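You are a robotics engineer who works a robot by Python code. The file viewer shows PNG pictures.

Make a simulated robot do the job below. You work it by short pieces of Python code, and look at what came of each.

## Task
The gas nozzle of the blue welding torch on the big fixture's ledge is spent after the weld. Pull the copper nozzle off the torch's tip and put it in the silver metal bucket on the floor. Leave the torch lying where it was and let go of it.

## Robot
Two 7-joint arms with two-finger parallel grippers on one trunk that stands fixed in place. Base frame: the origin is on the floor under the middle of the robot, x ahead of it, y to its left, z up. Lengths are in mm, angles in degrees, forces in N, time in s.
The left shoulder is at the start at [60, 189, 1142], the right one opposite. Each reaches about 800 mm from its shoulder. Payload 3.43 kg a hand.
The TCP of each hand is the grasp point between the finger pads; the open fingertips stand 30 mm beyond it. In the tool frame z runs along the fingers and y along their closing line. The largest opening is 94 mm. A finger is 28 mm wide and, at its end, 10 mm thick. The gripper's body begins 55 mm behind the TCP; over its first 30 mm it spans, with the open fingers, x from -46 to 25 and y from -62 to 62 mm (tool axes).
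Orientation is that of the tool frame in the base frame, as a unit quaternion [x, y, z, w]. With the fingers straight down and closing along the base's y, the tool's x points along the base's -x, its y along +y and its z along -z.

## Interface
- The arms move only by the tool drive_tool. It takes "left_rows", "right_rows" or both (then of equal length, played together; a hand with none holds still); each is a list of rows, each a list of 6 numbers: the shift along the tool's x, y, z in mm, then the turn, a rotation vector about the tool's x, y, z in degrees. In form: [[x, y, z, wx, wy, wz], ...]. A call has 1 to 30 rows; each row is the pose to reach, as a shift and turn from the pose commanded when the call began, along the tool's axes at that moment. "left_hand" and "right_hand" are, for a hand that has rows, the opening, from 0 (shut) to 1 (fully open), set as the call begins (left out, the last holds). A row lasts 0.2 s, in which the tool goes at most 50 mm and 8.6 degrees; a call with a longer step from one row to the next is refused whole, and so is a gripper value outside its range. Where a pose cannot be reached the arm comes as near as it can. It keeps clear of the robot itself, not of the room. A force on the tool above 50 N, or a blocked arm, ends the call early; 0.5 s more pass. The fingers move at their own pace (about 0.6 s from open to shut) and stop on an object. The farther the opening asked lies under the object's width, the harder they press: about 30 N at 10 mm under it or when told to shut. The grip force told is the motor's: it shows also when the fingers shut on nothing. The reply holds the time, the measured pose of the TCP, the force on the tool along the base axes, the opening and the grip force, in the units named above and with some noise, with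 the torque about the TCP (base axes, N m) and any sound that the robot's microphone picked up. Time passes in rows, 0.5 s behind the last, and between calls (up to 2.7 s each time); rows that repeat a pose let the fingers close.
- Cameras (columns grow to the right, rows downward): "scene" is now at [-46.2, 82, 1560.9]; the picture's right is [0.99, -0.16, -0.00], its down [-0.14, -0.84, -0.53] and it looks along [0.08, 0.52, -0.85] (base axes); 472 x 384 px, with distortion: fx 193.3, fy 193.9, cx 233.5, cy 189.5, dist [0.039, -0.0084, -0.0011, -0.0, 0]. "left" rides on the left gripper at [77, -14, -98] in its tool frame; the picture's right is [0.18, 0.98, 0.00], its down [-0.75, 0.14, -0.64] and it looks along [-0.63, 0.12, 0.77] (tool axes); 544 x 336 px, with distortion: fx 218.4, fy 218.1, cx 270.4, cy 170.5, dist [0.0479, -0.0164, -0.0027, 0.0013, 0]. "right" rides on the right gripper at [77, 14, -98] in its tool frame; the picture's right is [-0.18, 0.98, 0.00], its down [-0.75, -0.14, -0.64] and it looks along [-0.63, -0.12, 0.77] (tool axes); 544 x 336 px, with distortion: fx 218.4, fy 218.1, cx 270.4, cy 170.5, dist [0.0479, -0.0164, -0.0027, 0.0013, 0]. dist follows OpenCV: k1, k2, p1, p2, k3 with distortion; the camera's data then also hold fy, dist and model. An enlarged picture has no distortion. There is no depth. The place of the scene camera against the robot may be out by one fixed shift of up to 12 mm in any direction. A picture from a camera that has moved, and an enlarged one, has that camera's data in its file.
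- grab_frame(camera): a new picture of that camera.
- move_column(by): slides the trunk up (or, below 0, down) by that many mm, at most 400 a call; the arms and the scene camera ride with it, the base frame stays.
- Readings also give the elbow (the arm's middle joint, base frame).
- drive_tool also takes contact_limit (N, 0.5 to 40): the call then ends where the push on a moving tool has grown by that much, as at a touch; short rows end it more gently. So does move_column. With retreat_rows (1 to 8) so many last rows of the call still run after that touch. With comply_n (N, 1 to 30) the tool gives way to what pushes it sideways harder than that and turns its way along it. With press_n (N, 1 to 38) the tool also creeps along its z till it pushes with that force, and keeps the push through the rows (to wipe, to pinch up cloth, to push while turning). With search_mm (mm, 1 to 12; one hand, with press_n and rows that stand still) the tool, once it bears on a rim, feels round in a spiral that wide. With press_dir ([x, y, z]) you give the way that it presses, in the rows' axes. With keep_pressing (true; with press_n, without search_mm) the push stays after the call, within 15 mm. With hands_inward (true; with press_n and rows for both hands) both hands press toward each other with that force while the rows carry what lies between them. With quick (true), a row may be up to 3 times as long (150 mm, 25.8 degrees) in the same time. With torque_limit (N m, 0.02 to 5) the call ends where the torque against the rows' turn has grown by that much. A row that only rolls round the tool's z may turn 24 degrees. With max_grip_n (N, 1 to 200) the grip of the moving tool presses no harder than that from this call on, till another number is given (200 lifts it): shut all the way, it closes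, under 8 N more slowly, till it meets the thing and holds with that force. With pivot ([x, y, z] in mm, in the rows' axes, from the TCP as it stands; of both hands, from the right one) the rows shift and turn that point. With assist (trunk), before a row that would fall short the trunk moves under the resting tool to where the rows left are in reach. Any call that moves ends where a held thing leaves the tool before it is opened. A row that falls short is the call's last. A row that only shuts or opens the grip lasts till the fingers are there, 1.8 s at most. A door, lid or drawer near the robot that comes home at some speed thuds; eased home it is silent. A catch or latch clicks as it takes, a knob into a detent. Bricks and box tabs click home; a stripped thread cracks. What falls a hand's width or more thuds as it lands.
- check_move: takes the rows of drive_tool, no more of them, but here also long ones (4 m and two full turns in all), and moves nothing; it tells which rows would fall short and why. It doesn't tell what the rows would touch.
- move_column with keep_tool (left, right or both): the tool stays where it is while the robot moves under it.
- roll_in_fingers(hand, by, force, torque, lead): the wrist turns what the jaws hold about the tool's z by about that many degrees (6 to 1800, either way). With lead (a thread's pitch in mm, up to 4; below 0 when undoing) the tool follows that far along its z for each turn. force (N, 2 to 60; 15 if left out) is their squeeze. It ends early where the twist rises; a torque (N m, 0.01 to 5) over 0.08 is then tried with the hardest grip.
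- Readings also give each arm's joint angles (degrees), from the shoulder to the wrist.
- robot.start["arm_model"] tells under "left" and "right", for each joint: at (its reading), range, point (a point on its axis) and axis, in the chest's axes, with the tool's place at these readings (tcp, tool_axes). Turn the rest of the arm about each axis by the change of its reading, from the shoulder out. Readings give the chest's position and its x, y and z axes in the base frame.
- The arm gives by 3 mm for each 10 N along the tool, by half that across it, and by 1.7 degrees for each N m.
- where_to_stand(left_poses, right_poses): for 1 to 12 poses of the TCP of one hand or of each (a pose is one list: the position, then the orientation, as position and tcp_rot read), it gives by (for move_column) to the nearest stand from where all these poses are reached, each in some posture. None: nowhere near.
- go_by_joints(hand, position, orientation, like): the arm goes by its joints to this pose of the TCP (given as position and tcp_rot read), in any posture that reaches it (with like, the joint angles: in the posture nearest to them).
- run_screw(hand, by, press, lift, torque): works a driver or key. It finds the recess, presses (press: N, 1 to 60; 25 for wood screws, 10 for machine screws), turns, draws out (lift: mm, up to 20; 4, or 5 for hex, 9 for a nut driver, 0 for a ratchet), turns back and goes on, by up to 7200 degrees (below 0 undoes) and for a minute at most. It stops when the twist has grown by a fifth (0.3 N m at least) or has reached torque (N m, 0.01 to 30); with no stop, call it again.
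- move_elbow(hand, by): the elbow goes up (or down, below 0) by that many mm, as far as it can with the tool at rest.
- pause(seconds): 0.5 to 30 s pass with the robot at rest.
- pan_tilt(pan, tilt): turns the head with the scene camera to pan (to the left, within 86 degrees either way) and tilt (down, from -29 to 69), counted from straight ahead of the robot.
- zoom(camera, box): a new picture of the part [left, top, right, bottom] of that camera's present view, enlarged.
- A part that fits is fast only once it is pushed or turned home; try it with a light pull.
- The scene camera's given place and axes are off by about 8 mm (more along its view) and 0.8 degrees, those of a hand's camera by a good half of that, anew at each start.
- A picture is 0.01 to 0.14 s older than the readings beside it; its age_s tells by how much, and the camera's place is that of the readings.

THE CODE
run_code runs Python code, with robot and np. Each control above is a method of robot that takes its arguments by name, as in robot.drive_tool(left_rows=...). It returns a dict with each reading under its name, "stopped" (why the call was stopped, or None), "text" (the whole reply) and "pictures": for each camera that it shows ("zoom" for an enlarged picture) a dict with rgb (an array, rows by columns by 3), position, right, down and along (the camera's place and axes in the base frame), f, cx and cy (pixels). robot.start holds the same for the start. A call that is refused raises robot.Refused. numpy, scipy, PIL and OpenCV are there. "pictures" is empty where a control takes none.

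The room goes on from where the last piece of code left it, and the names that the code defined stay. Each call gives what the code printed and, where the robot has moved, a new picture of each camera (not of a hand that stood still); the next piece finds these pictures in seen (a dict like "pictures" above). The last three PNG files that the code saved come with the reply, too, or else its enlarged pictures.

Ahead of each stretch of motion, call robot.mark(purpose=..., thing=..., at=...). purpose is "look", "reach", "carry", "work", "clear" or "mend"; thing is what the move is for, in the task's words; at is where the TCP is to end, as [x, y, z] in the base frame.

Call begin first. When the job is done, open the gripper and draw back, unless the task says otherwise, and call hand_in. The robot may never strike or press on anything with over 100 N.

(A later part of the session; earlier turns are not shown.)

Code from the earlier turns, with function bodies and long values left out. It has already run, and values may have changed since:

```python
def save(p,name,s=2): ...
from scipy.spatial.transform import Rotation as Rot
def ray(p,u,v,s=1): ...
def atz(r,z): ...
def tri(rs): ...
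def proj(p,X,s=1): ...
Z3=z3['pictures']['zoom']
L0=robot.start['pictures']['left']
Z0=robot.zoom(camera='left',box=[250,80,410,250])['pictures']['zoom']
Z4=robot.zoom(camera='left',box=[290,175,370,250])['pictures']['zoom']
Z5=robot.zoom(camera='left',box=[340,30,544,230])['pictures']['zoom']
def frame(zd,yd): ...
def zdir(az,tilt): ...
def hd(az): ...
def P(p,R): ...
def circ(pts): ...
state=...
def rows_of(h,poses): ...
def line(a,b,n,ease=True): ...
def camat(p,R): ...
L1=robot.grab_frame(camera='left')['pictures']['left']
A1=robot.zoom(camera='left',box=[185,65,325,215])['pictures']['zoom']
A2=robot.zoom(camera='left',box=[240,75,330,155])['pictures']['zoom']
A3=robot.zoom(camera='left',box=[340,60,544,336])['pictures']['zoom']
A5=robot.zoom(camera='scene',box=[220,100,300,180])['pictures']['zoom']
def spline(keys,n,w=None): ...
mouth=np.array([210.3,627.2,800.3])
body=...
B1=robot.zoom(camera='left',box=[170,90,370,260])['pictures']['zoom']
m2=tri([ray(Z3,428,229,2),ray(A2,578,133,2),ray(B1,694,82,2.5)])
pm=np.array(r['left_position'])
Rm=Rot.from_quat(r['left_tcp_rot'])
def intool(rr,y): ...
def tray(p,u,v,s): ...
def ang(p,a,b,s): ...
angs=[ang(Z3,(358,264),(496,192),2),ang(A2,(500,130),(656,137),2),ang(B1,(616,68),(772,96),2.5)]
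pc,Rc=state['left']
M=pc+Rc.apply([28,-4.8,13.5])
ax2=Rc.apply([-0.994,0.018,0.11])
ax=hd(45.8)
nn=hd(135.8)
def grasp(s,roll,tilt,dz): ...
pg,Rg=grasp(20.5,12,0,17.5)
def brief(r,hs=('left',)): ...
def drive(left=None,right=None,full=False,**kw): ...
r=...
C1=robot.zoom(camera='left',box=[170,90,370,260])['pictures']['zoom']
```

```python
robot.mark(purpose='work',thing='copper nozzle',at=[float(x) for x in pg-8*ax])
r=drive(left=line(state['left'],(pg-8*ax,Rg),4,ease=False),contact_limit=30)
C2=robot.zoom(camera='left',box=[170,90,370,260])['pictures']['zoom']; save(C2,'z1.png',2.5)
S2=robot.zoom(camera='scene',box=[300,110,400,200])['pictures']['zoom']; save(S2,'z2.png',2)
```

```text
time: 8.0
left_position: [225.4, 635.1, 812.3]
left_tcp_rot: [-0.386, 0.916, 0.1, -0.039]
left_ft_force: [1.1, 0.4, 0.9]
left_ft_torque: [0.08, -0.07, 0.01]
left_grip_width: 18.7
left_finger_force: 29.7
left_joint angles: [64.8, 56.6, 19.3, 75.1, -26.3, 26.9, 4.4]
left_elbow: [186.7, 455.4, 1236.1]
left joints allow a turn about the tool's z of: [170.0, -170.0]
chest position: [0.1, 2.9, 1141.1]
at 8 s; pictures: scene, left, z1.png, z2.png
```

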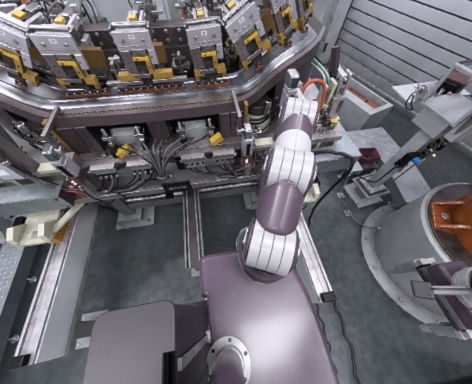

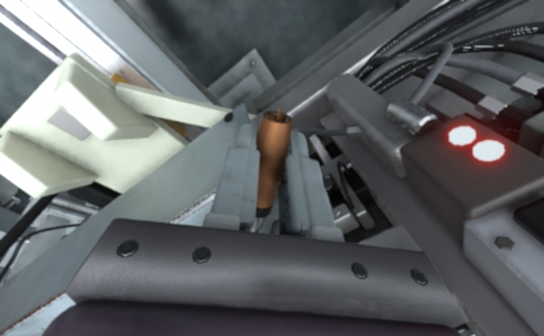

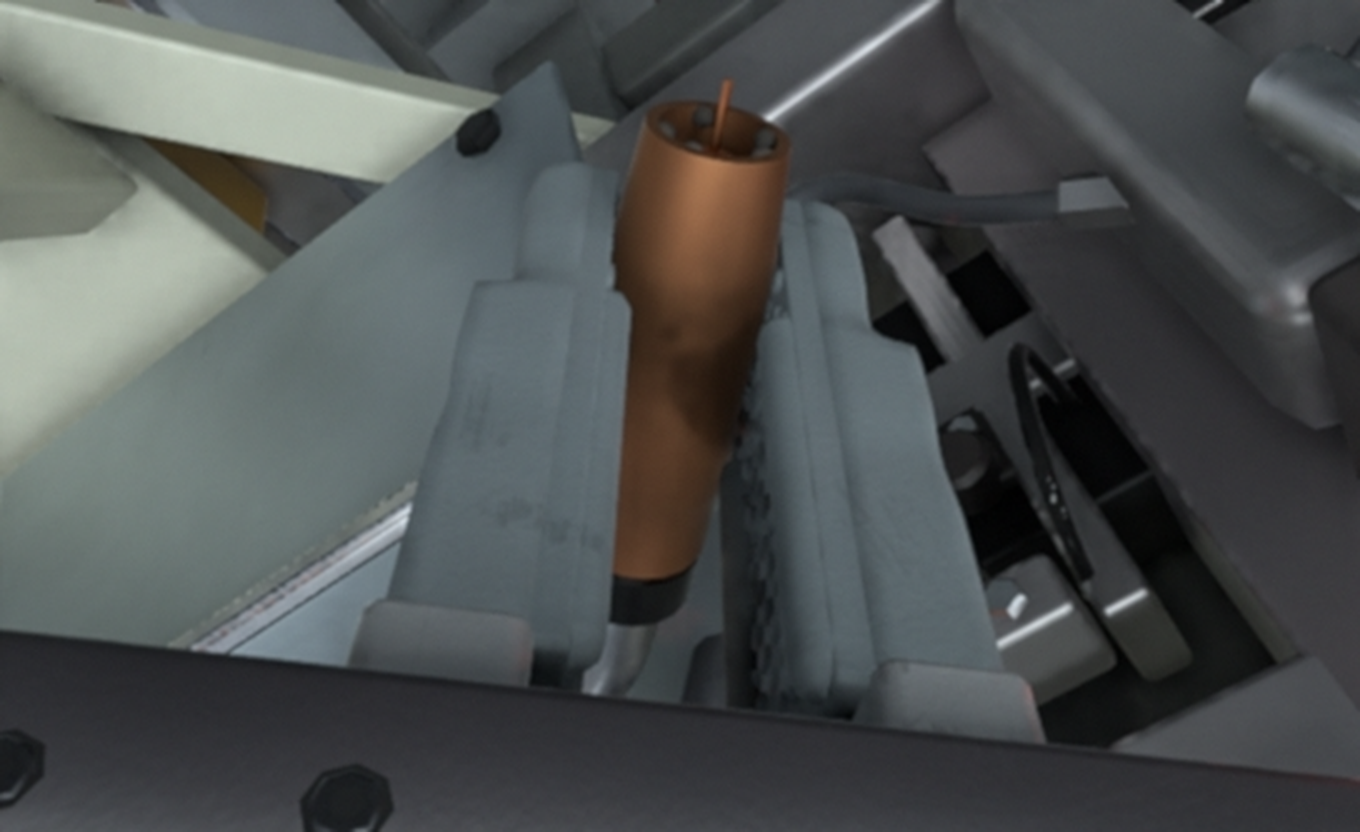

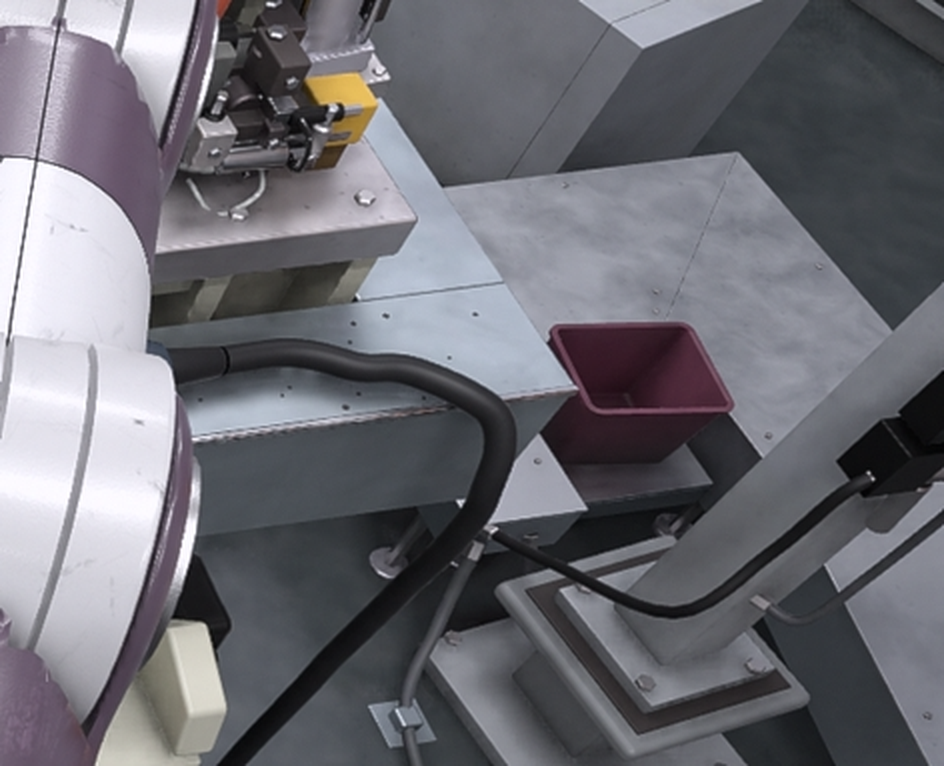

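```python
for h in (100,200,300): print('base',h,atz(ray(L0,350,20,2.5),h),atz(ray(L0,400,5,2.5),h),atz(ray(L0,260,5,2.5),h),'caster',atz(ray(L0,445,15,2.5),0))
for h in (400,450,500): print('rail',h,[atz(ray(L0,u,v,2.5),h).round() for u,v in ((300,148),(800,245),(205,208),(740,302),(250,280),(620,340))])
for h in (500,600,700): print('cream',h,[atz(ray(L0,u,v,2.5),h).round() for u,v in ((640,325),(623,440),(678,488),(690,328))])
print('cream pt',tri([ray(Z0,243,337,1.5),ray(A1,160,372,2.5)]),tri([ray(Z0,270,225,1.5),ray(A1,340,160,2.5)]),tri([ray(L0,640,325,2.5),ray(L1,432,78,2.5)]))
park=P([-20,480,330],frame(zdir(105,0),hd(195)))
for p in ([225,390],[235,400],[215,400],[200,438]):
  for t in (15,30):
    out=[]
    for zz in (220,180,140,100):
        for yy in (164,):
            out.append((zz,robot.where_to_stand(right_poses=[P(p+[zz],frame(zdir(74,t),hd(yy)))],left_poses=[park])['text'],robot.where_to_stand(right_poses=[P(p+[zz],frame(zdir(74,t),hd(yy)))])['text']))
    print(p,t,out)
```

```text
base 100 [250.667  71.971 100.   ] [219.48  143.638 100.   ] [257.653 -47.437 100.   ] caster [231.063 172.385   0.   ]
base 200 [234.901 117.204 200.   ] [206.892 181.564 200.   ] [241.174   9.968 200.   ] caster [231.063 172.385   0.   ]
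base 300 [219.134 162.436 300.   ] [194.305 219.491 300.   ] [224.696  67.372 300.   ] caster [231.063 172.385   0.   ]
rail 400 [array([335., 130., 400.]), array([333., 718., 400.]), array([427.,   3., 400.]), array([423., 664., 400.]), array([514.,  26., 400.]), array([511., 510., 400.])]
rail 450 [array([317., 158., 450.]), array([316., 703., 450.]), array([402.,  41., 450.]), array([399., 653., 450.]), array([484.,  62., 450.]), array([481., 510., 450.])]
rail 500 [array([300., 187., 500.]), array([298., 688., 500.]), array([378.,  78., 500.]), array([375., 642., 500.]), array([453.,  98., 500.]), array([450., 511., 500.])]
cream 500 [array([426., 532., 500.]), array([612., 534., 500.]), array([694., 629., 500.]), array([418., 592., 500.])]
cream 600 [array([369., 529., 600.]), array([523., 531., 600.]), array([591., 609., 600.]), array([363., 579., 600.])]
cream 700 [array([312., 526., 700.]), array([434., 528., 700.]), array([488., 590., 700.]), array([307., 565., 700.])]
cream pt (array([527.003, 602.443, 661.023]), [0.013470661445217632, 0.013470661445300857]) (array([400.034, 600.67 , 654.333]), [0.21117084119911236, 0.21117084119917837]) (array([389.539, 530.485, 563.856]), [0.36284194720390045, 0.36284194720407936])
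[225, 390] 15 [(220, 'by: -700.0', 'by: -700.0'), (180, 'by: -700.0', 'by: -700.0'), (140, 'by: -700.0', 'by: -700.0'), (100, 'by: None', 'by: None')]
[225, 390] 30 [(220, 'by: -700.0', 'by: -700.0'), (180, 'by: -700.0', 'by: -700.0'), (140, 'by: -700.0', 'by: -700.0'), (100, 'by: None', 'by: None')]
[235, 400] 15 [(220, 'by: -700.0', 'by: -700.0'), (180, 'by: None', 'by: None'), (140, 'by: None', 'by: None'), (100, 'by: None', 'by: None')]
[235, 400] 30 [(220, 'by: -700.0', 'by: -700.0'), (180, 'by: -700.0', 'by: -700.0'), (140, 'by: -700.0', 'by: -700.0'), (100, 'by: -700.0', 'by: -700.0')]
[215, 400] 15 [(220, 'by: None', 'by: None'), (180, 'by: None', 'by: None'), (140, 'by: None', 'by: None'), (100, 'by: None', 'by: None')]
[215, 400] 30 [(220, 'by: None', 'by: None'), (180, 'by: None', 'by: None'), (140, 'by: None', 'by: None'), (100, 'by: None', 'by: None')]
[200, 438] 15 [(220, 'by: None', 'by: None'), (180, 'by: None', 'by: None'), (140, 'by: None', 'by: None'), (100, 'by: None', 'by: None')]
[200, 438] 30 [(220, 'by: None', 'by: None'), (180, 'by: None', 'by: None'), (140, 'by: None', 'by: None'), (100, 'by: None', 'by: None')]
at 8 s; pictures: scene
```

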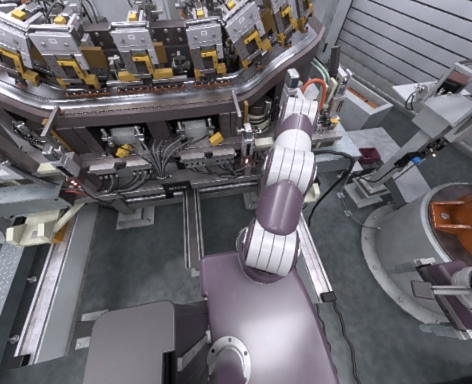

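```python
def yz(rs):
    A=[];b=[]
    for o,d in rs:
        n=np.array([d[2],-d[1]]);n/=np.linalg.norm(n);A.append(n);b.append(n@o[1:])
    A=np.array(A);b=np.array(b);x=np.linalg.lstsq(A,b,rcond=None)[0];return x,A@x-b
print('bar low',yz([ray(Z5,715,622,2.5),ray(Z5,820,462,2.5),ray(A1,880,742,2.5),ray(A1,1110,652,2.5),ray(A1,680,822,2.5)]))
print('bar low+scene',yz([ray(Z5,715,622,2.5),ray(A1,880,742,2.5),ray(A1,1110,652,2.5),ray(S2,400,252,2),ray(S2,160,286,2)]))
print('front edge',yz([ray(Z0,435,170,1.5),ray(Z0,312,460,1.5),ray(A1,790,310,2.5),ray(A1,320,640,2.5),ray(S2,218,437,2)]))
print('support base',atz(ray(S2,355,301,2),785),atz(ray(S2,210,320,2),785),atz(ray(A1,600,737,2.5),785),atz(ray(A1,800,640,2.5),785))
def aty(r,y): o,d=r; return o+d*(y-o[1])/d[1]
for y in (720,730,740): print(y,aty(ray(S2,400,252,2),y),aty(ray(S2,415,218,2),y),aty(ray(S2,160,252,2),y))
print('strain relief',atz(ray(S2,227,360,2),803),atz(ray(S2,168,365,2),803))
print('cable',[atz(ray(S2,u,v,2),795).round() for u,v in ((290,350),(360,368),(440,378),(495,410))])
print('handle sides',atz(ray(A1,560,600,2.5),795),atz(ray(A1,380,705,2.5),795),atz(ray(A1,660,730,2.5),815),atz(ray(A1,480,818,2.5),815))
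D1=robot.zoom(camera='scene',box=[280,55,360,160])['pictures']['zoom']; save(D1,'z1.png',2.5)
D2=robot.zoom(camera='right',box=[260,0,544,170])['pictures']['zoom']; save(D2,'z2.png',2.5)
save(robot.grab_frame(camera='scene')['pictures']['scene'],'s.png',2.5)
```

```text
bar low (array([731.986, 837.935]), array([ 1.368, -1.308, -0.181, -0.599,  0.719]))
bar low+scene (array([729.511, 839.189]), array([ 2.372,  0.189, -0.224,  0.121, -2.458]))
front edge (array([661.292, 773.69 ]), array([-2.736,  2.097,  0.321,  2.384, -2.08 ]))
support base [619.448 742.09  785.   ] [522.352 741.44  785.   ] [425.548 748.624 785.   ] [335.002 747.032 785.   ]
720 [607.224 720.    849.981] [602.981 720.    877.248] [448.695 720.    874.772]
730 [617.467 730.    838.824] [613.158 730.    866.519] [456.451 730.    864.004]
740 [627.711 740.    827.667] [623.335 740.    855.79 ] [464.206 740.    853.236]
strain relief [506.708 693.398 803.   ] [470.009 695.334 803.   ]
cable [array([554., 701., 795.]), array([590., 681., 795.]), array([634., 665., 795.]), array([655., 636., 795.])]
handle sides [359.813 681.516 795.   ] [447.271 681.505 795.   ] [362.929 722.367 815.   ] [451.101 725.504 815.   ]
at 8 s; pictures: z1.png, z2.png, s.png
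```

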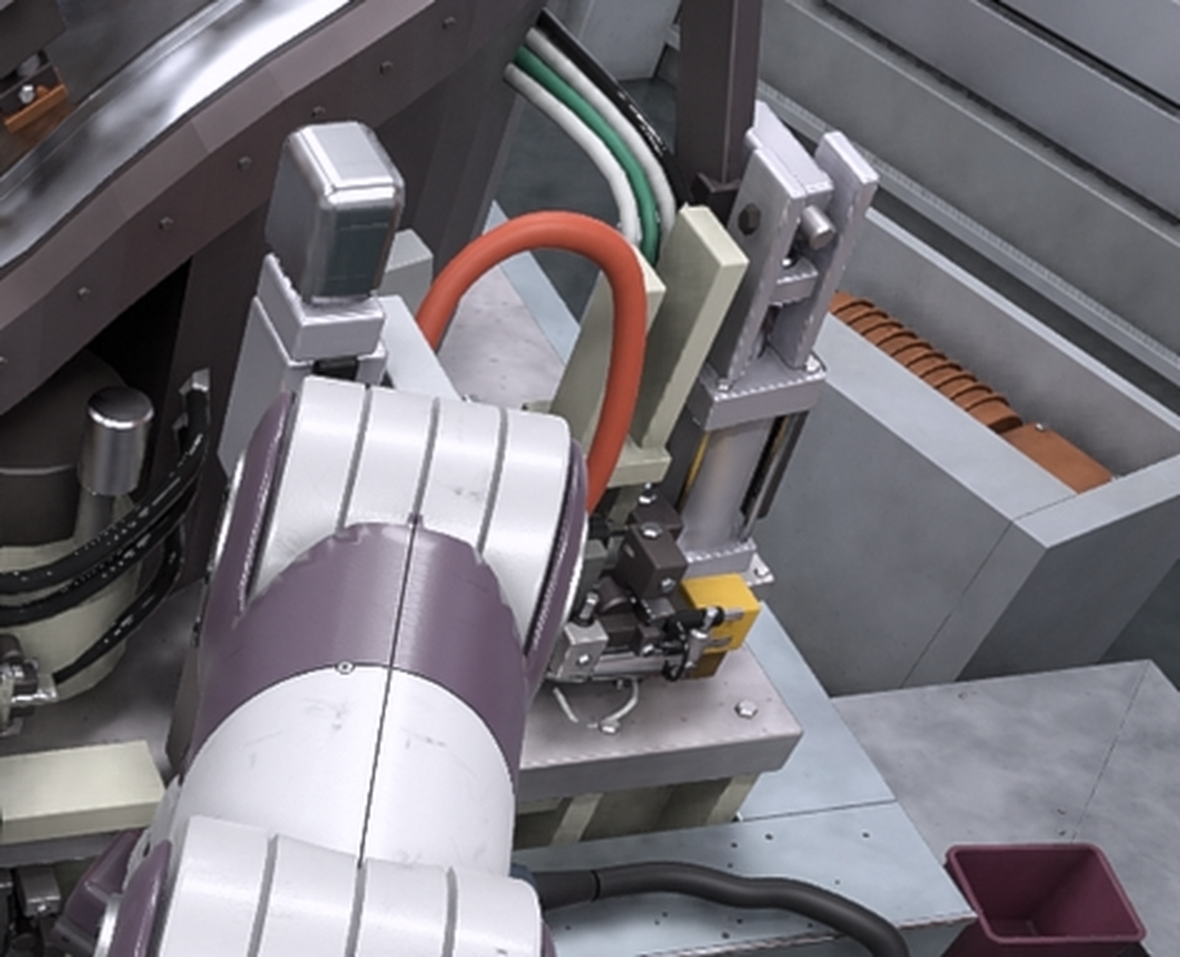

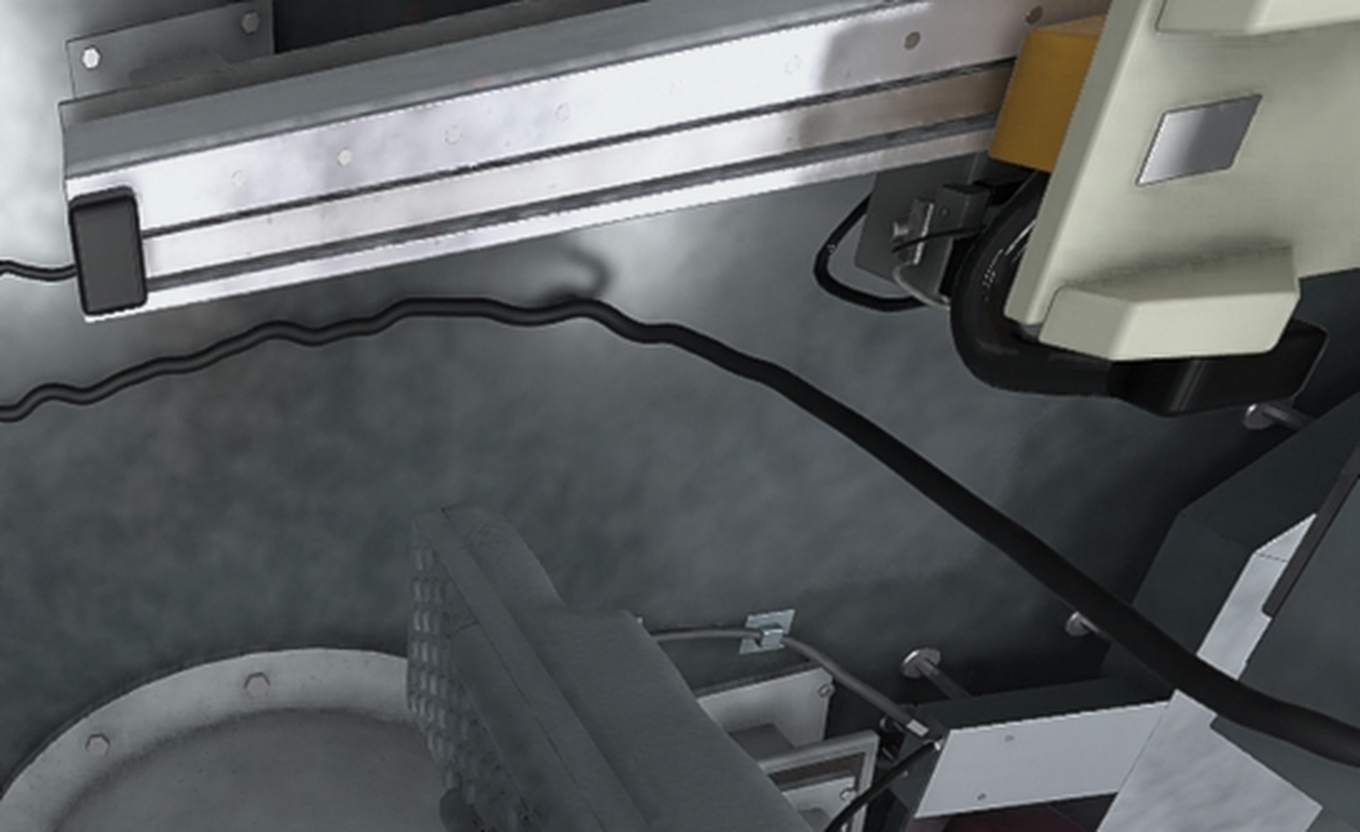

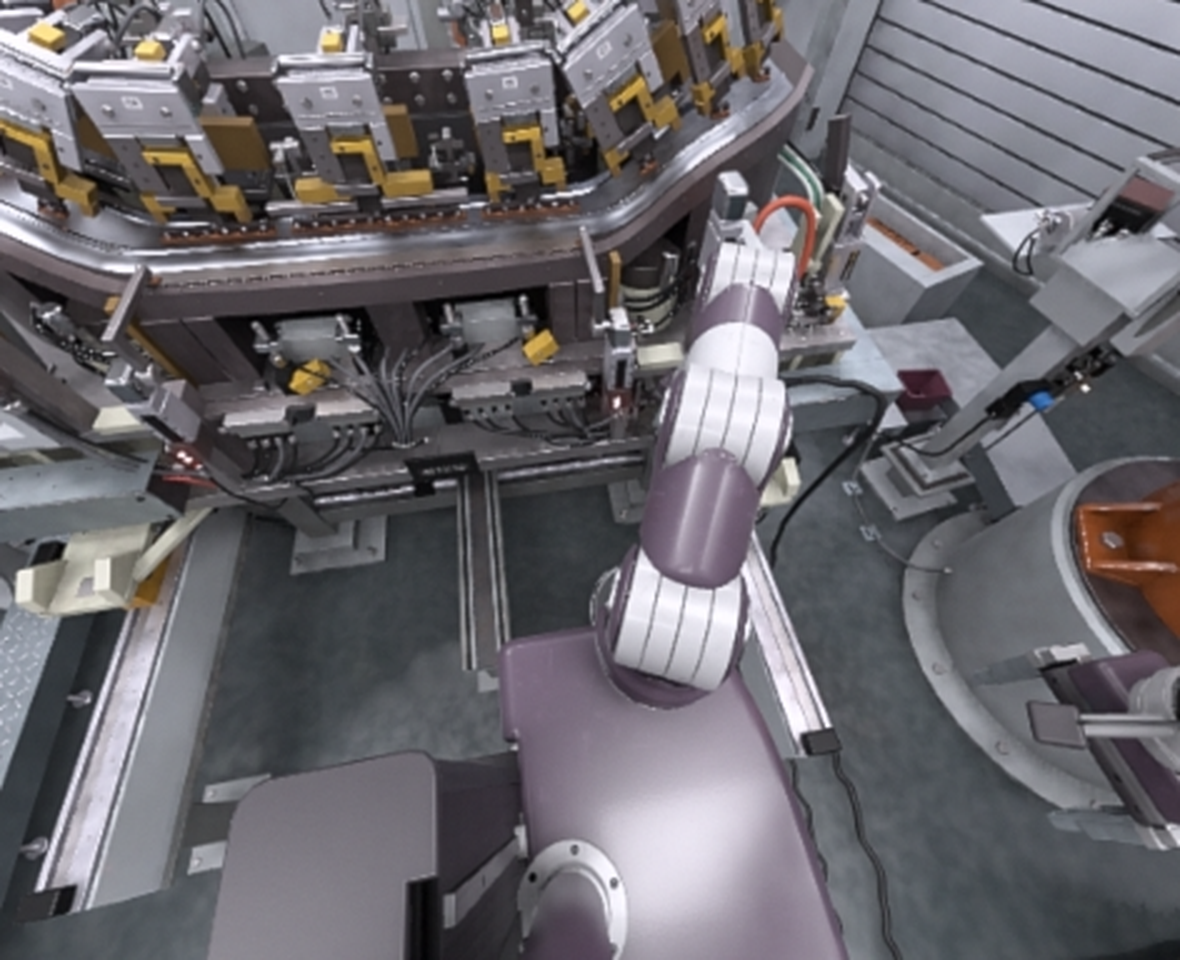

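```python
p0,R0c=state['left']
tg=(p0+np.array([-5,-11,0.5]),Rot.from_euler('z',-2,degrees=True)*R0c)
robot.mark(purpose='work',thing='blue welding torch',at=[float(x) for x in tg[0]])
r=drive(left=line(state['left'],tg,4))
C3=robot.zoom(camera='left',box=[170,90,370,260])['pictures']['zoom']; save(C3,'z1.png',2)
S3=robot.zoom(camera='scene',box=[300,110,400,200])['pictures']['zoom']; save(S3,'z2.png',2)
```

```text
time: 9.2
left_position: [220.0, 623.6, 811.8]
left_tcp_rot: [-0.373, 0.921, 0.101, -0.038]
left_ft_force: [1.0, 1.0, 1.2]
left_ft_torque: [0.04, -0.01, 0.05]
left_grip_width: 18.9
left_finger_force: 29.5
left_joint angles: [64.8, 54.2, 21.4, 78.0, -28.9, 24.5, 5.5]
left_elbow: [182.2, 454.8, 1244.2]
left joints allow a turn about the tool's z of: [180.0, -170.0]
chest position: [0.1, 2.6, 1141.1]
at 9 s; pictures: scene, left, z1.png, z2.png
```

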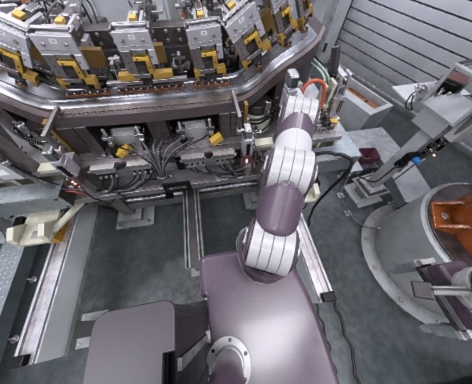

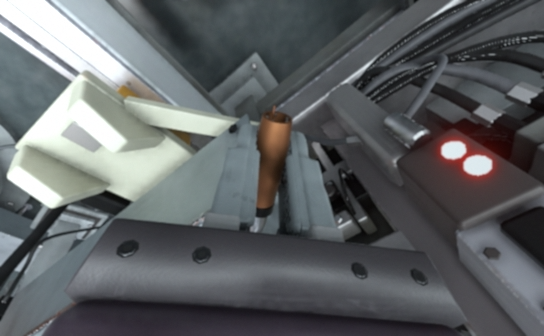

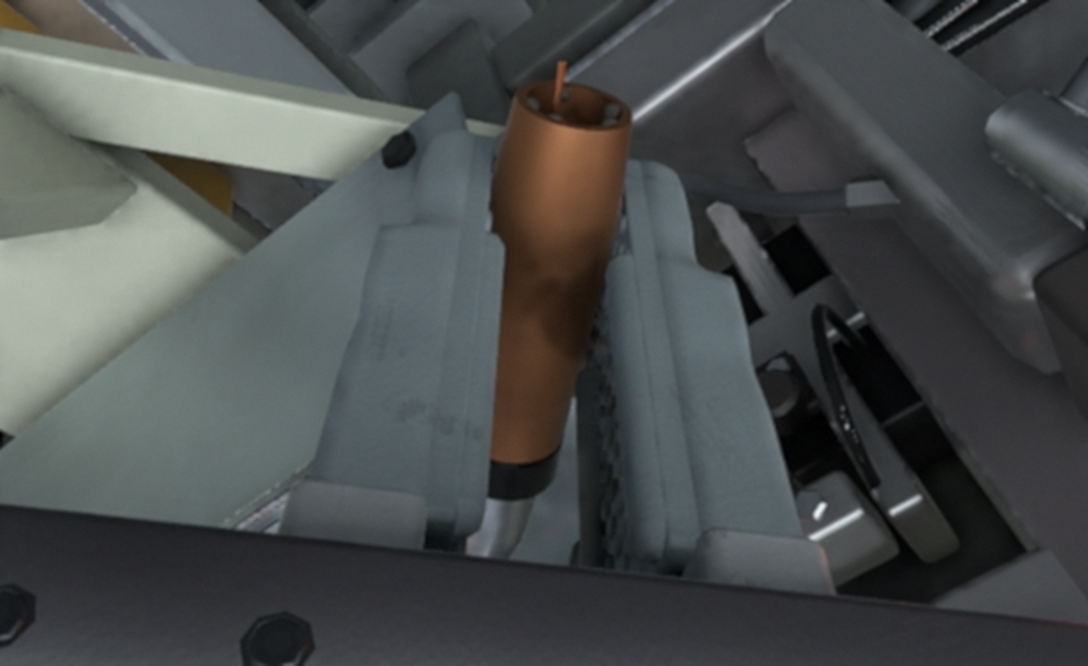

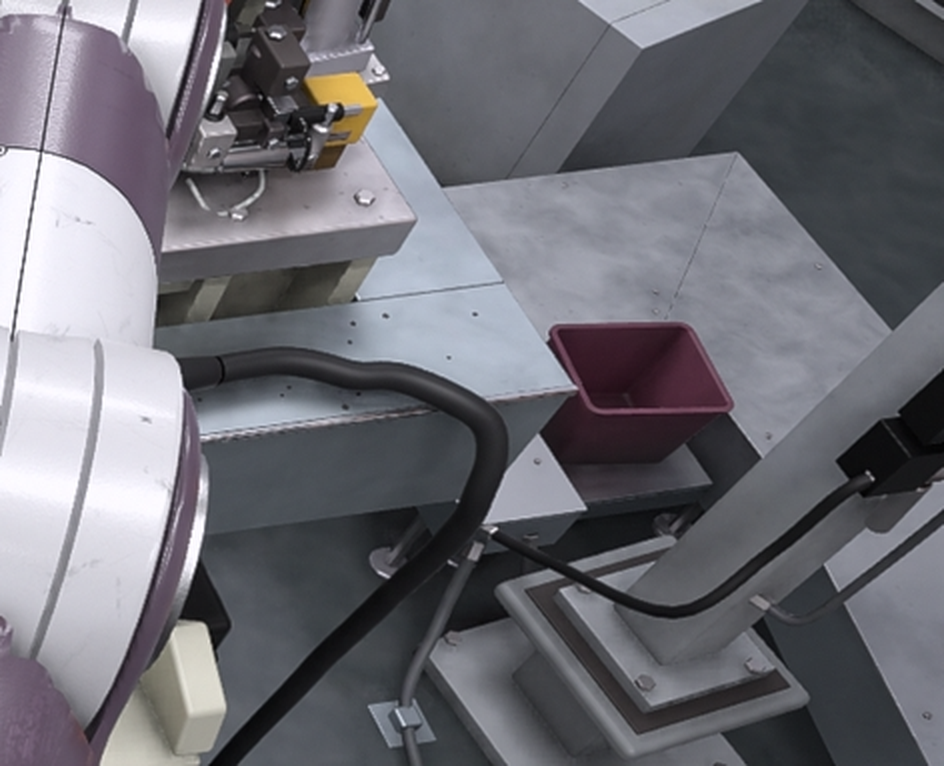

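```python
print('strain relief',atz(ray(S3,219,370,2),803))
from scipy.optimize import least_squares
AM=robot.start['arm_model']
def fk(h,q,cz):
    m=AM[h];R=Rot.identity();t=np.zeros(3);J=[]
    for i in range(7):
        pt=np.array(m['point'][i]);a=np.array(m['axis'][i]);a/=np.linalg.norm(a)
        J.append(R.apply(pt)+t)
        Ri=Rot.from_rotvec(a*np.radians(q[i]-m['at'][i]));t=t+R.apply(pt-Ri.apply(pt));R=R*Ri
    c=np.array([1.2,2,cz])
    return R.apply(m['tcp'])+t+c-[0,0,5],R*Rot.from_matrix(np.array(m['tool_axes']).T),np.array(J)+c
def ik(h,p,R,q0,cz):
    rg=np.array(AM[h]['range'])
    def f(q):
        a,b,_=fk(h,q,cz);return np.r_[a-p,3*np.degrees((b*R.inv()).as_rotvec()),0.01*(q-q0)]
    s=least_squares(f,np.clip(q0,rg[:,0]+.1,rg[:,1]-.1),bounds=(rg[:,0],rg[:,1]));return s.x,np.linalg.norm(s.fun[:6])
def hgrasp(c,yaw,roll,tx,dz):
    a_=hd(yaw);n_=hd(yaw+90)
    zt=np.cos(np.radians(tx))*(np.array([0,0,-1.])*np.cos(np.radians(roll))+n_*np.sin(np.radians(roll)))+a_*np.sin(np.radians(tx))
    y_=np.cross(a_,zt);y_*=np.sign(y_@n_);return np.array(c)-dz*zt,frame(zt,y_)
G=np.array([428,683,802.])
ql=np.array(r['left_joint angles']);qr=np.array(r['right_joint angles'])
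for cz in (1142,1100,1060):
    for roll,tx in ((10,12),(10,18),(12,22)):
        ph,Rh=hgrasp(G,0,roll,tx,20);q,e=ik('left',ph,Rh,ql,cz);print(cz,roll,tx,q.round(),round(e,1))
    Y=Rot.from_euler('z',38,degrees=True);G2=np.array([455,610,845.]);ph,Rh=hgrasp(G,0,10,15,20)
    q,e=ik('left',G2+Y.apply(ph-G),Y*Rh,ql,cz);print('  hold',q.round(),round(e,1),fk('left',q,cz)[2][[2,3,5]].round().tolist())
    mo=G2+Y.apply([-226,-74,-5]);a2=Y.apply(ax)
    for back in (-8,85):
        Rr=frame(a2,[0,0,1]);q,e=ik('right',mo-back*a2,Rr,qr,cz);print('  right',mo.round(),q.round(),round(e,1),fk('right',q,cz)[2][[2,3,5]].round().tolist())
```

```text
strain relief [498.928 686.402 803.   ]
1142 10 12 [ 55.  80.   4.  42.   7.  39. -60.] 0.0
1142 10 18 [ 57.  75.  11.  44.  18.  34. -72.] 0.0
1142 12 22 [ 58.  69.  22.  41.  26.  29. -81.] 0.0
  hold [ 44.  61.  12.  63. -17.  29.   7.] 0.0 [[161.0, 285.0, 1220.0], [278.0, 397.0, 1234.0], [432.0, 544.0, 1064.0]]
  right [322. 413. 840.] [-59.  88.  34.  19. 150.  55. -71.] 0.0 [[142.0, -52.0, 1148.0], [200.0, 47.0, 1033.0], [301.0, 217.0, 845.0]]
  right [322. 413. 840.] [-55.  63.  81.   2. 145.  55. -71.] 16.2 [[142.0, -74.0, 1215.0], [181.0, -19.0, 1067.0], [287.0, 130.0, 865.0]]
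1100 10 12 [ 55.  73.   5.  46.   6.  41. -60.] 0.0
1100 10 18 [ 57.  68.  11.  48.  17.  36. -71.] 0.0
1100 12 22 [ 58.  62.  21.  46.  25.  31. -80.] 0.0
  hold [ 44.  56.  11.  65. -15.  33.   5.] 0.0 [[155.0, 280.0, 1190.0], [271.0, 390.0, 1220.0], [432.0, 544.0, 1064.0]]
  right [322. 413. 840.] [-59.  82.  17.  52. -28. -64. 103.] 0.0 [[141.0, -54.0, 1123.0], [218.0, 77.0, 1064.0], [301.0, 217.0, 845.0]]
  right [322. 413. 840.] [-54.  52.  89.   2. 144.  55. -69.] 10.3 [[134.0, -87.0, 1198.0], [176.0, -28.0, 1053.0], [288.0, 127.0, 858.0]]
1060 10 12 [ 55.  68.   5.  49.   6.  44. -60.] 0.0
1060 10 18 [ 57.  63.  11.  51.  16.  38. -70.] 0.0
1060 12 22 [ 58.  58.  19.  51.  23.  33. -78.] 0.0
  hold [ 44.  52.  10.  67. -14.  36.   3.] 0.0 [[151.0, 275.0, 1159.0], [263.0, 383.0, 1204.0], [432.0, 544.0, 1064.0]]
  right [322. 413. 840.] [-59.  73.  20.  57. -28. -63. 103.] 0.0 [[138.0, -58.0, 1107.0], [218.0, 76.0, 1064.0], [301.0, 217.0, 845.0]]
  right [322. 413. 840.] [-54.  43.  95.   2. 143.  55. -67.] 3.7 [[125.0, -101.0, 1176.0], [172.0, -36.0, 1035.0], [290.0, 125.0, 850.0]]
at 9 s; pictures: none, as the robot has not moved
```

```python
a=aty(ray(A5,333,298,2),685);b=aty(ray(A5,398,292,2),685);print('post1 top',a,b,b-a)
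a=aty(ray(A5,327,388,2),678);b=aty(ray(A5,403,382,2),678);print('post1 cap',a,b,b-a)
for y in (690,730,770,810):
    a=aty(ray(D1,297,332,2.5),y);b=aty(ray(D1,384,318,2.5),y);print(y,'post2 cap',a,b,b-a,'top',aty(ray(D1,360,195,2.5),y))
for y in (700,720,740): print(y,aty(ray(A3,500,482,2.5),y),aty(ray(A3,460,490,2.5),y),aty(ray(A3,425,513,2.5),y),aty(ray(A3,522,495,2.5),y))
```

```text
post1 top [ 101.71   685.    1009.626] [ 129.927  685.    1008.85 ] [28.217  0.    -0.777]
post1 cap [100.016 678.    964.943] [134.515 678.    963.137] [34.499  0.    -1.807]
690 post2 cap [ 244.922  690.    1157.758] [ 278.581  690.    1159.957] [33.658  0.     2.2  ] top [ 255.851  690.    1208.015]
730 post2 cap [ 264.054  730.    1131.2  ] [ 299.93   730.    1133.545] [35.876  0.     2.345] top [ 275.703  730.    1184.768]
770 post2 cap [ 283.186  770.    1104.643] [ 321.279  770.    1107.132] [38.093 -0.     2.49 ] top [ 295.555  770.    1161.521]
810 post2 cap [ 302.318  810.    1078.085] [ 342.628  810.    1080.72 ] [40.31   0.     2.635] top [ 315.406  810.    1138.275]
700 [311.141 700.    871.912] [334.612 700.    869.318] [355.987 700.    874.207] [298.835 700.    880.132]
720 [332.642 720.    859.614] [358.947 720.    856.707] [382.901 720.    862.186] [318.852 720.    868.826]
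740 [354.144 740.    847.317] [383.282 740.    844.096] [409.816 740.    850.165] [338.868 740.    857.521]
at 9 s; pictures: none, as the robot has not moved
```

```python
p0,R0c=state['left']
ph,Rh=hgrasp(G,0,14,12,20)
pre=ph-55*Rh.apply([0,0,1])+np.array([0,-15,0])
k1=(p0-42*R0c.apply([0,0,1]),R0c)
k2=(np.array([310,620,882.]),R0c*Rot.from_rotvec((R0c.inv()*Rh).as_rotvec()*0.55))
path=spline([state['left'],k1,k2,(pre,Rh)],11)
print(pre,robot.check_move(left_rows=rows_of('left',path+[(ph,Rh)]))['text'])
robot.mark(purpose='reach',thing='blue welding torch',at=[float(x) for x in pre])
r=drive(left=[state['left']]+path,left_hand=0.68)
L3=robot.grab_frame(camera='left')['pictures']['left']; save(L3,'l.png',2.5)
E1=robot.zoom(camera='left',box=[170,70,400,250])['pictures']['zoom']; save(E1,'z1.png',2.5)
E2=robot.zoom(camera='scene',box=[235,95,345,195])['pictures']['zoom']; save(E2,'z2.png',2.5)
```

```text
[412.407 650.252 873.182] every row is in reach
time: 12.6
left_position: [413.0, 650.9, 875.7]
left_tcp_rot: [0.012, 0.987, 0.122, 0.103]
left_ft_force: [-0.7, -0.2, 0.4]
left_ft_torque: [-0.03, -0.04, -0.03]
left_grip_width: 64.2
left_finger_force: 0.1
left_joint angles: [53.1, 61.1, 9.0, 65.2, 3.0, 26.4, -57.1]
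left_elbow: [241.2, 430.8, 1237.2]
left joints allow a turn about the tool's z of: [110.0, -230.0]
chest position: [0.3, 2.5, 1141.1]
at 13 s; pictures: scene, left, l.png, z1.png, z2.png
```

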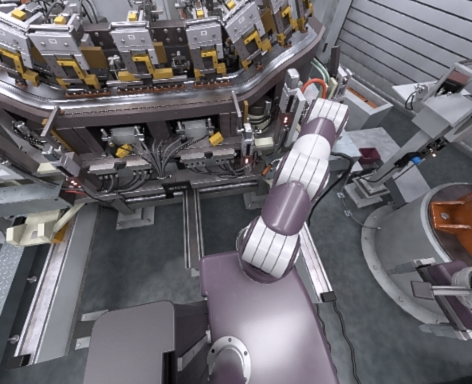

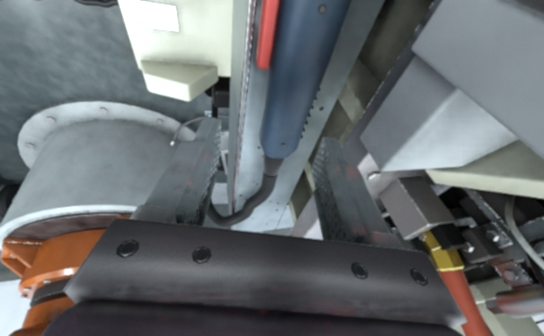

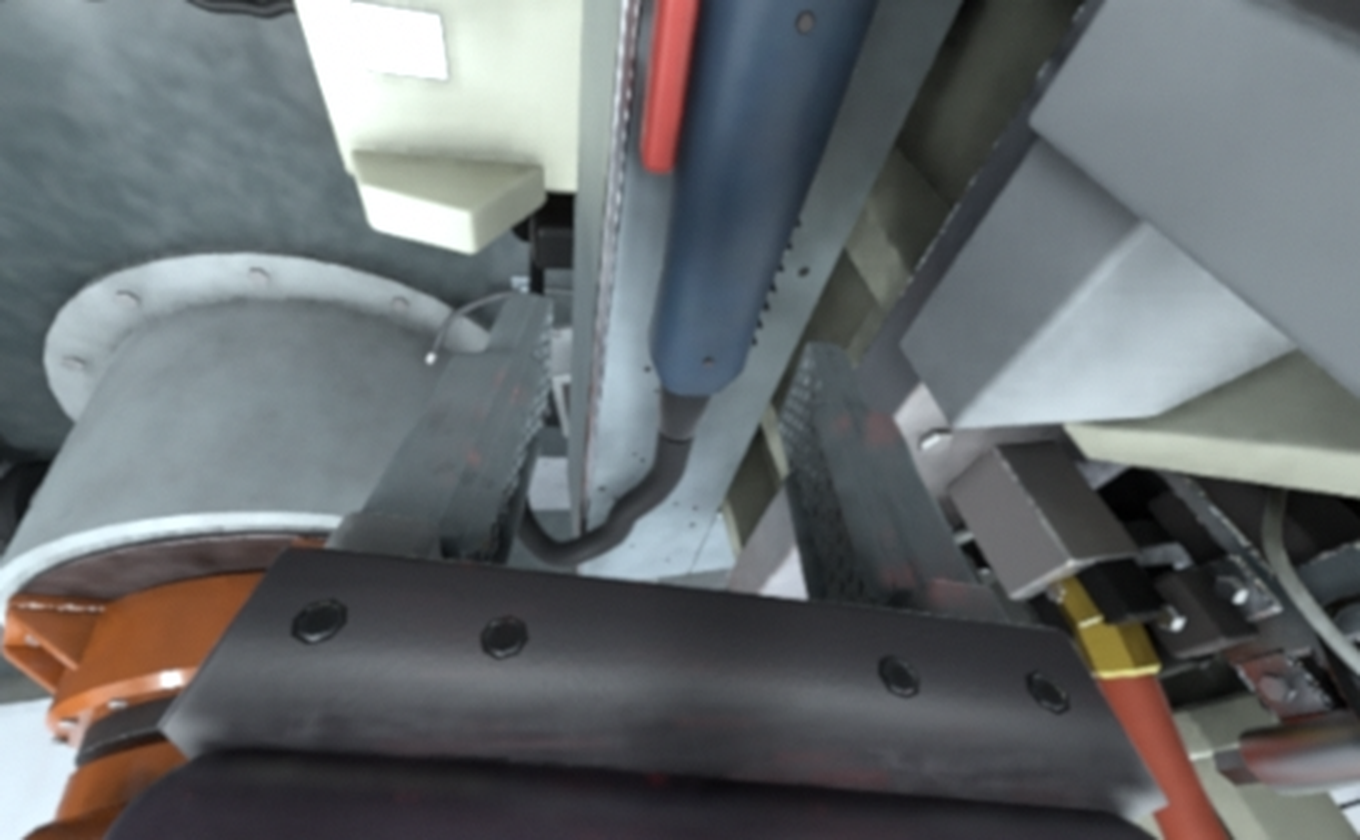

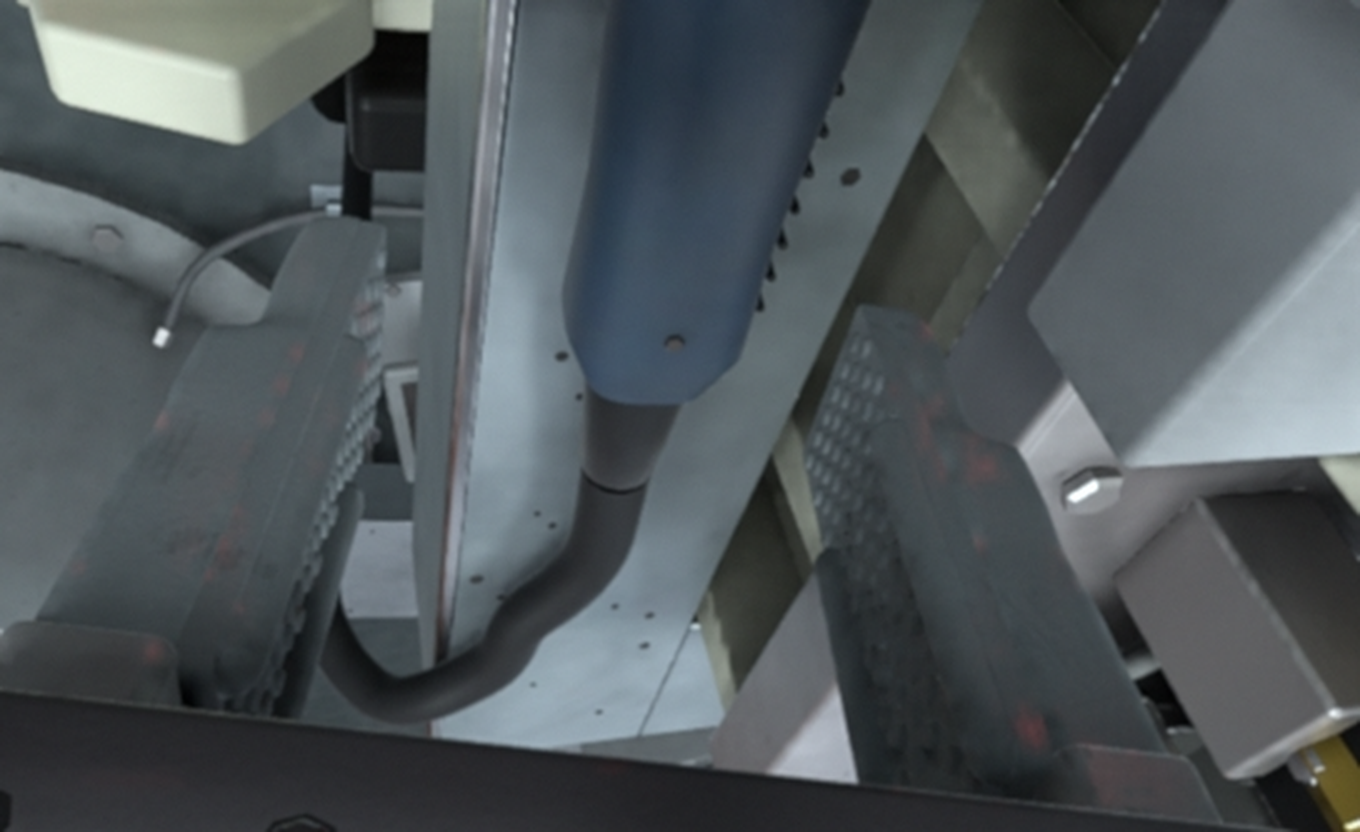

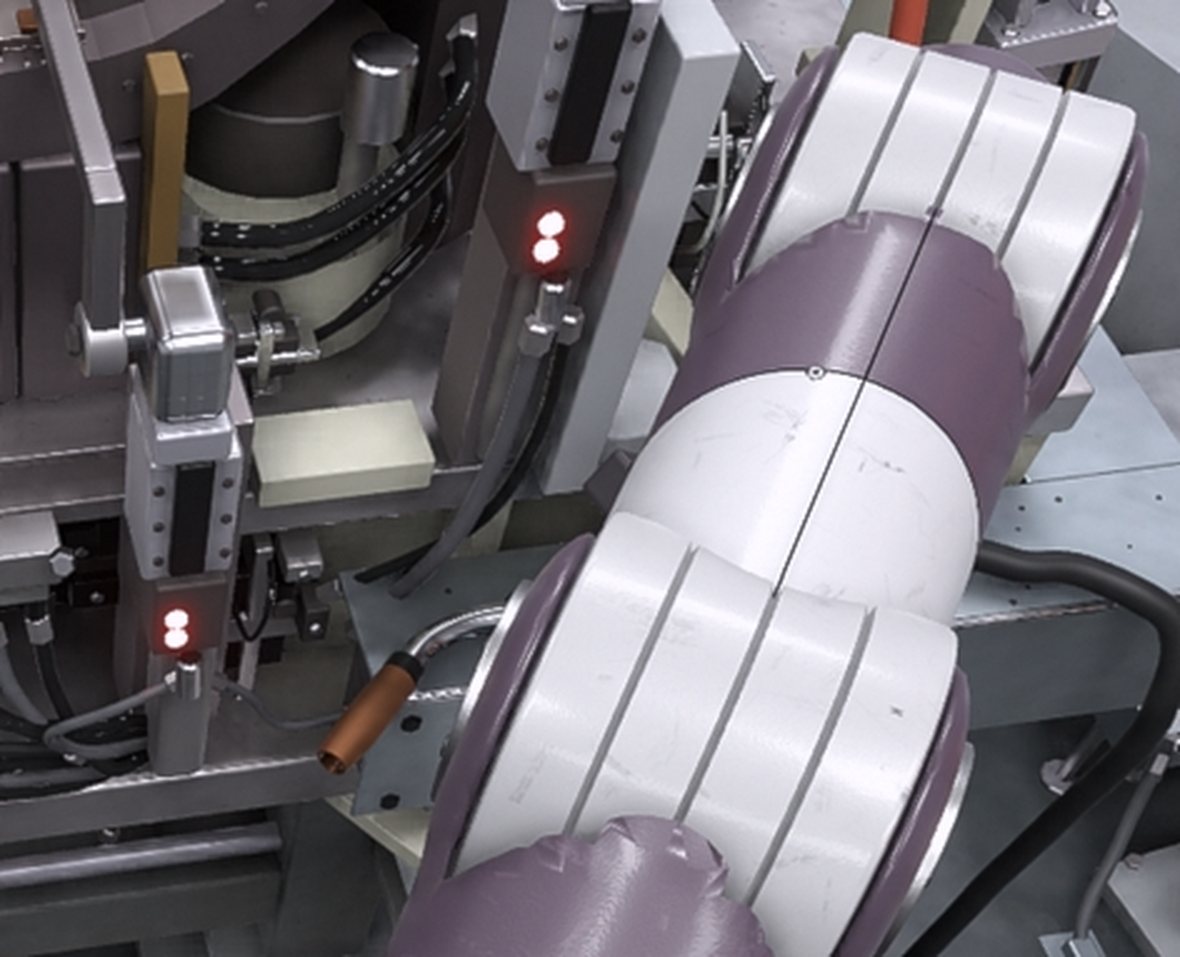

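```python
print('hole2',tri([ray(Z4,350,495,2),ray(A1,296,728,2.5),ray(E1,561,356,2.5)]))
print('hole3',tri([ray(Z4,359,532,2),ray(A1,292,749,2.5),ray(E1,579,397,2.5)]))
print('cream',tri([ray(Z0,243,337,1.5),ray(A1,160,372,2.5),ray(E1,241,143,2.5)]))
print('front edge',yz([ray(Z4,238,548,2),ray(Z4,490,0,2),ray(A1,790,323,2.5),ray(A1,305,660,2.5),ray(E1,517,0,2.5),ray(E1,470,430,2.5)]))
print('plate low',yz([ray(Z5,715,622,2.5),ray(Z5,820,462,2.5),ray(A1,880,742,2.5),ray(A1,1110,652,2.5),ray(E1,1160,0,2.5),ray(E1,985,290,2.5)]))
print('edge@785',atz(ray(E1,517,0,2.5),785),atz(ray(E1,490,0,2.5),782),'back',atz(ray(E1,980,0,2.5),785))
print('screws',atz(ray(E1,674,343,2.5),820),atz(ray(L3,805,21,2.5),820),'orig',atz(ray(A1,381,825,2.5),820),atz(ray(A1,590,723,2.5),820))
print('trigger rear',atz(ray(L3,657,172,2.5),807))
print('front side',atz(ray(E1,607,10,2.5),796),atz(ray(E1,586,170,2.5),796),atz(ray(E1,563,290,2.5),796))
print('back side',atz(ray(E1,865,5,2.5),811),atz(ray(E1,800,175,2.5),811),atz(ray(E1,750,320,2.5),811))
print('rear',atz(ray(E1,645,404,2.5),815))
for y in (715,722,730): print('bracket',aty(ray(L3,1030,122,2.5),y),aty(ray(L3,1360,410,2.5),y),aty(ray(E2,545,495,2.5),y),aty(ray(E2,738,57,2.5),y),aty(ray(A3,460,490,2.5),y))
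print('mouth',atz(ray(E2,331,762,2.5),795),atz(ray(E2,400,672,2.5),797))
pm=np.array(r['left_position']);Rm=Rot.from_quat(r['left_tcp_rot']);print(Rm.inv().apply(E1['position']-pm),pm-state['left'][0])
```

```text
hole2 (array([483.546, 671.038, 795.643]), [1.5301134729752486, 2.202437741371744, 1.8563127555276715])
hole3 (array([498.4  , 677.725, 795.485]), [1.6866583011682938, 2.186090901179508, 2.0006039198632206])
cream (array([515.927, 598.917, 672.142]), [1.2860211709746527, 2.2922734940078002, 3.34792736374809])
front edge (array([649.801, 797.987]), array([-0.435,  0.302, -1.005,  1.062,  0.076,  0.004]))
plate low (array([729.062, 839.101]), array([ 2.766,  0.113,  0.516,  0.103, -2.074, -1.41 ]))
edge@785 [406.631 652.533 785.   ] [408.578 648.497 782.   ] back [400.544 739.653 785.   ]
screws [454.468 683.226 820.   ] [352.385 680.262 820.   ] orig [470.758 703.001 820.   ] [367.39  702.174 820.   ]
trigger rear [393.109 657.116 807.   ]
front side [401.34 665.14 796.  ] [432.627 666.677 796.   ] [462.975 666.606 796.   ]
back side [389.604 701.253 811.   ] [421.389 701.393 811.   ] [457.64 702.77 811.  ]
rear [478.502 683.55  815.   ]
bracket [353.503 715.    855.535] [354.358 715.    925.719] [314.575 715.    854.3  ] [ 338.329  715.    1098.246] [352.863 715.    859.859]
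bracket [356.111 722.    848.69 ] [357.028 722.    923.987] [318.557 722.    846.481] [ 342.574  722.    1093.126] [361.381 722.    855.446]
bracket [359.092 730.    840.868] [360.08  730.    922.007] [323.108 730.    837.545] [ 347.426  730.    1087.275] [371.114 730.    850.401]
mouth [183.865 609.199 795.   ] [232.348 658.137 797.   ]
[ 76.896 -12.941 -97.325] [0.593 0.648 2.518]
at 13 s; pictures: none, as the robot has not moved
```

```python
G=np.array([425,682.5,803.])
ph,Rh=hgrasp(G,1.3,12,10,20); ph=ph-np.array([0.6,0.6,2.5])
path=spline([state['left'],(ph-28*Rh.apply([0,0,1]),Rh),(ph,Rh)],12)
print(robot.check_move(left_rows=rows_of('left',path))['text'])
robot.mark(purpose='reach',thing='blue welding torch',at=[float(x) for x in ph])
r=drive(left=path,left_hand=0.58,contact_limit=4)
print(ph)
L4=robot.grab_frame(camera='left')['pictures']['left']; save(L4,'l.png',2.5)
F1=robot.zoom(camera='left',box=[170,40,400,250])['pictures']['zoom']; save(F1,'z1.png',2.5)
```

```text
every row is in reach
time: 15.8
left_position: [420.7, 676.8, 821.6]
left_tcp_rot: [0.001, 0.991, 0.107, 0.085]
left_ft_force: [-0.1, 0.1, -0.1]
left_ft_torque: [-0.04, 0.02, 0.02]
left_grip_width: 54.2
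left_finger_force: 0.1
left_joint angles: [53.8, 77.8, 3.2, 47.9, 1.3, 35.3, -54.8]
left_elbow: [246.3, 442.7, 1167.1]
left joints allow a turn about the tool's z of: [110.0, -220.0]
chest position: [0.5, 2.8, 1141.1]
[421.021 677.727 819.766]
at 16 s; pictures: scene, left, l.png, z1.png
```

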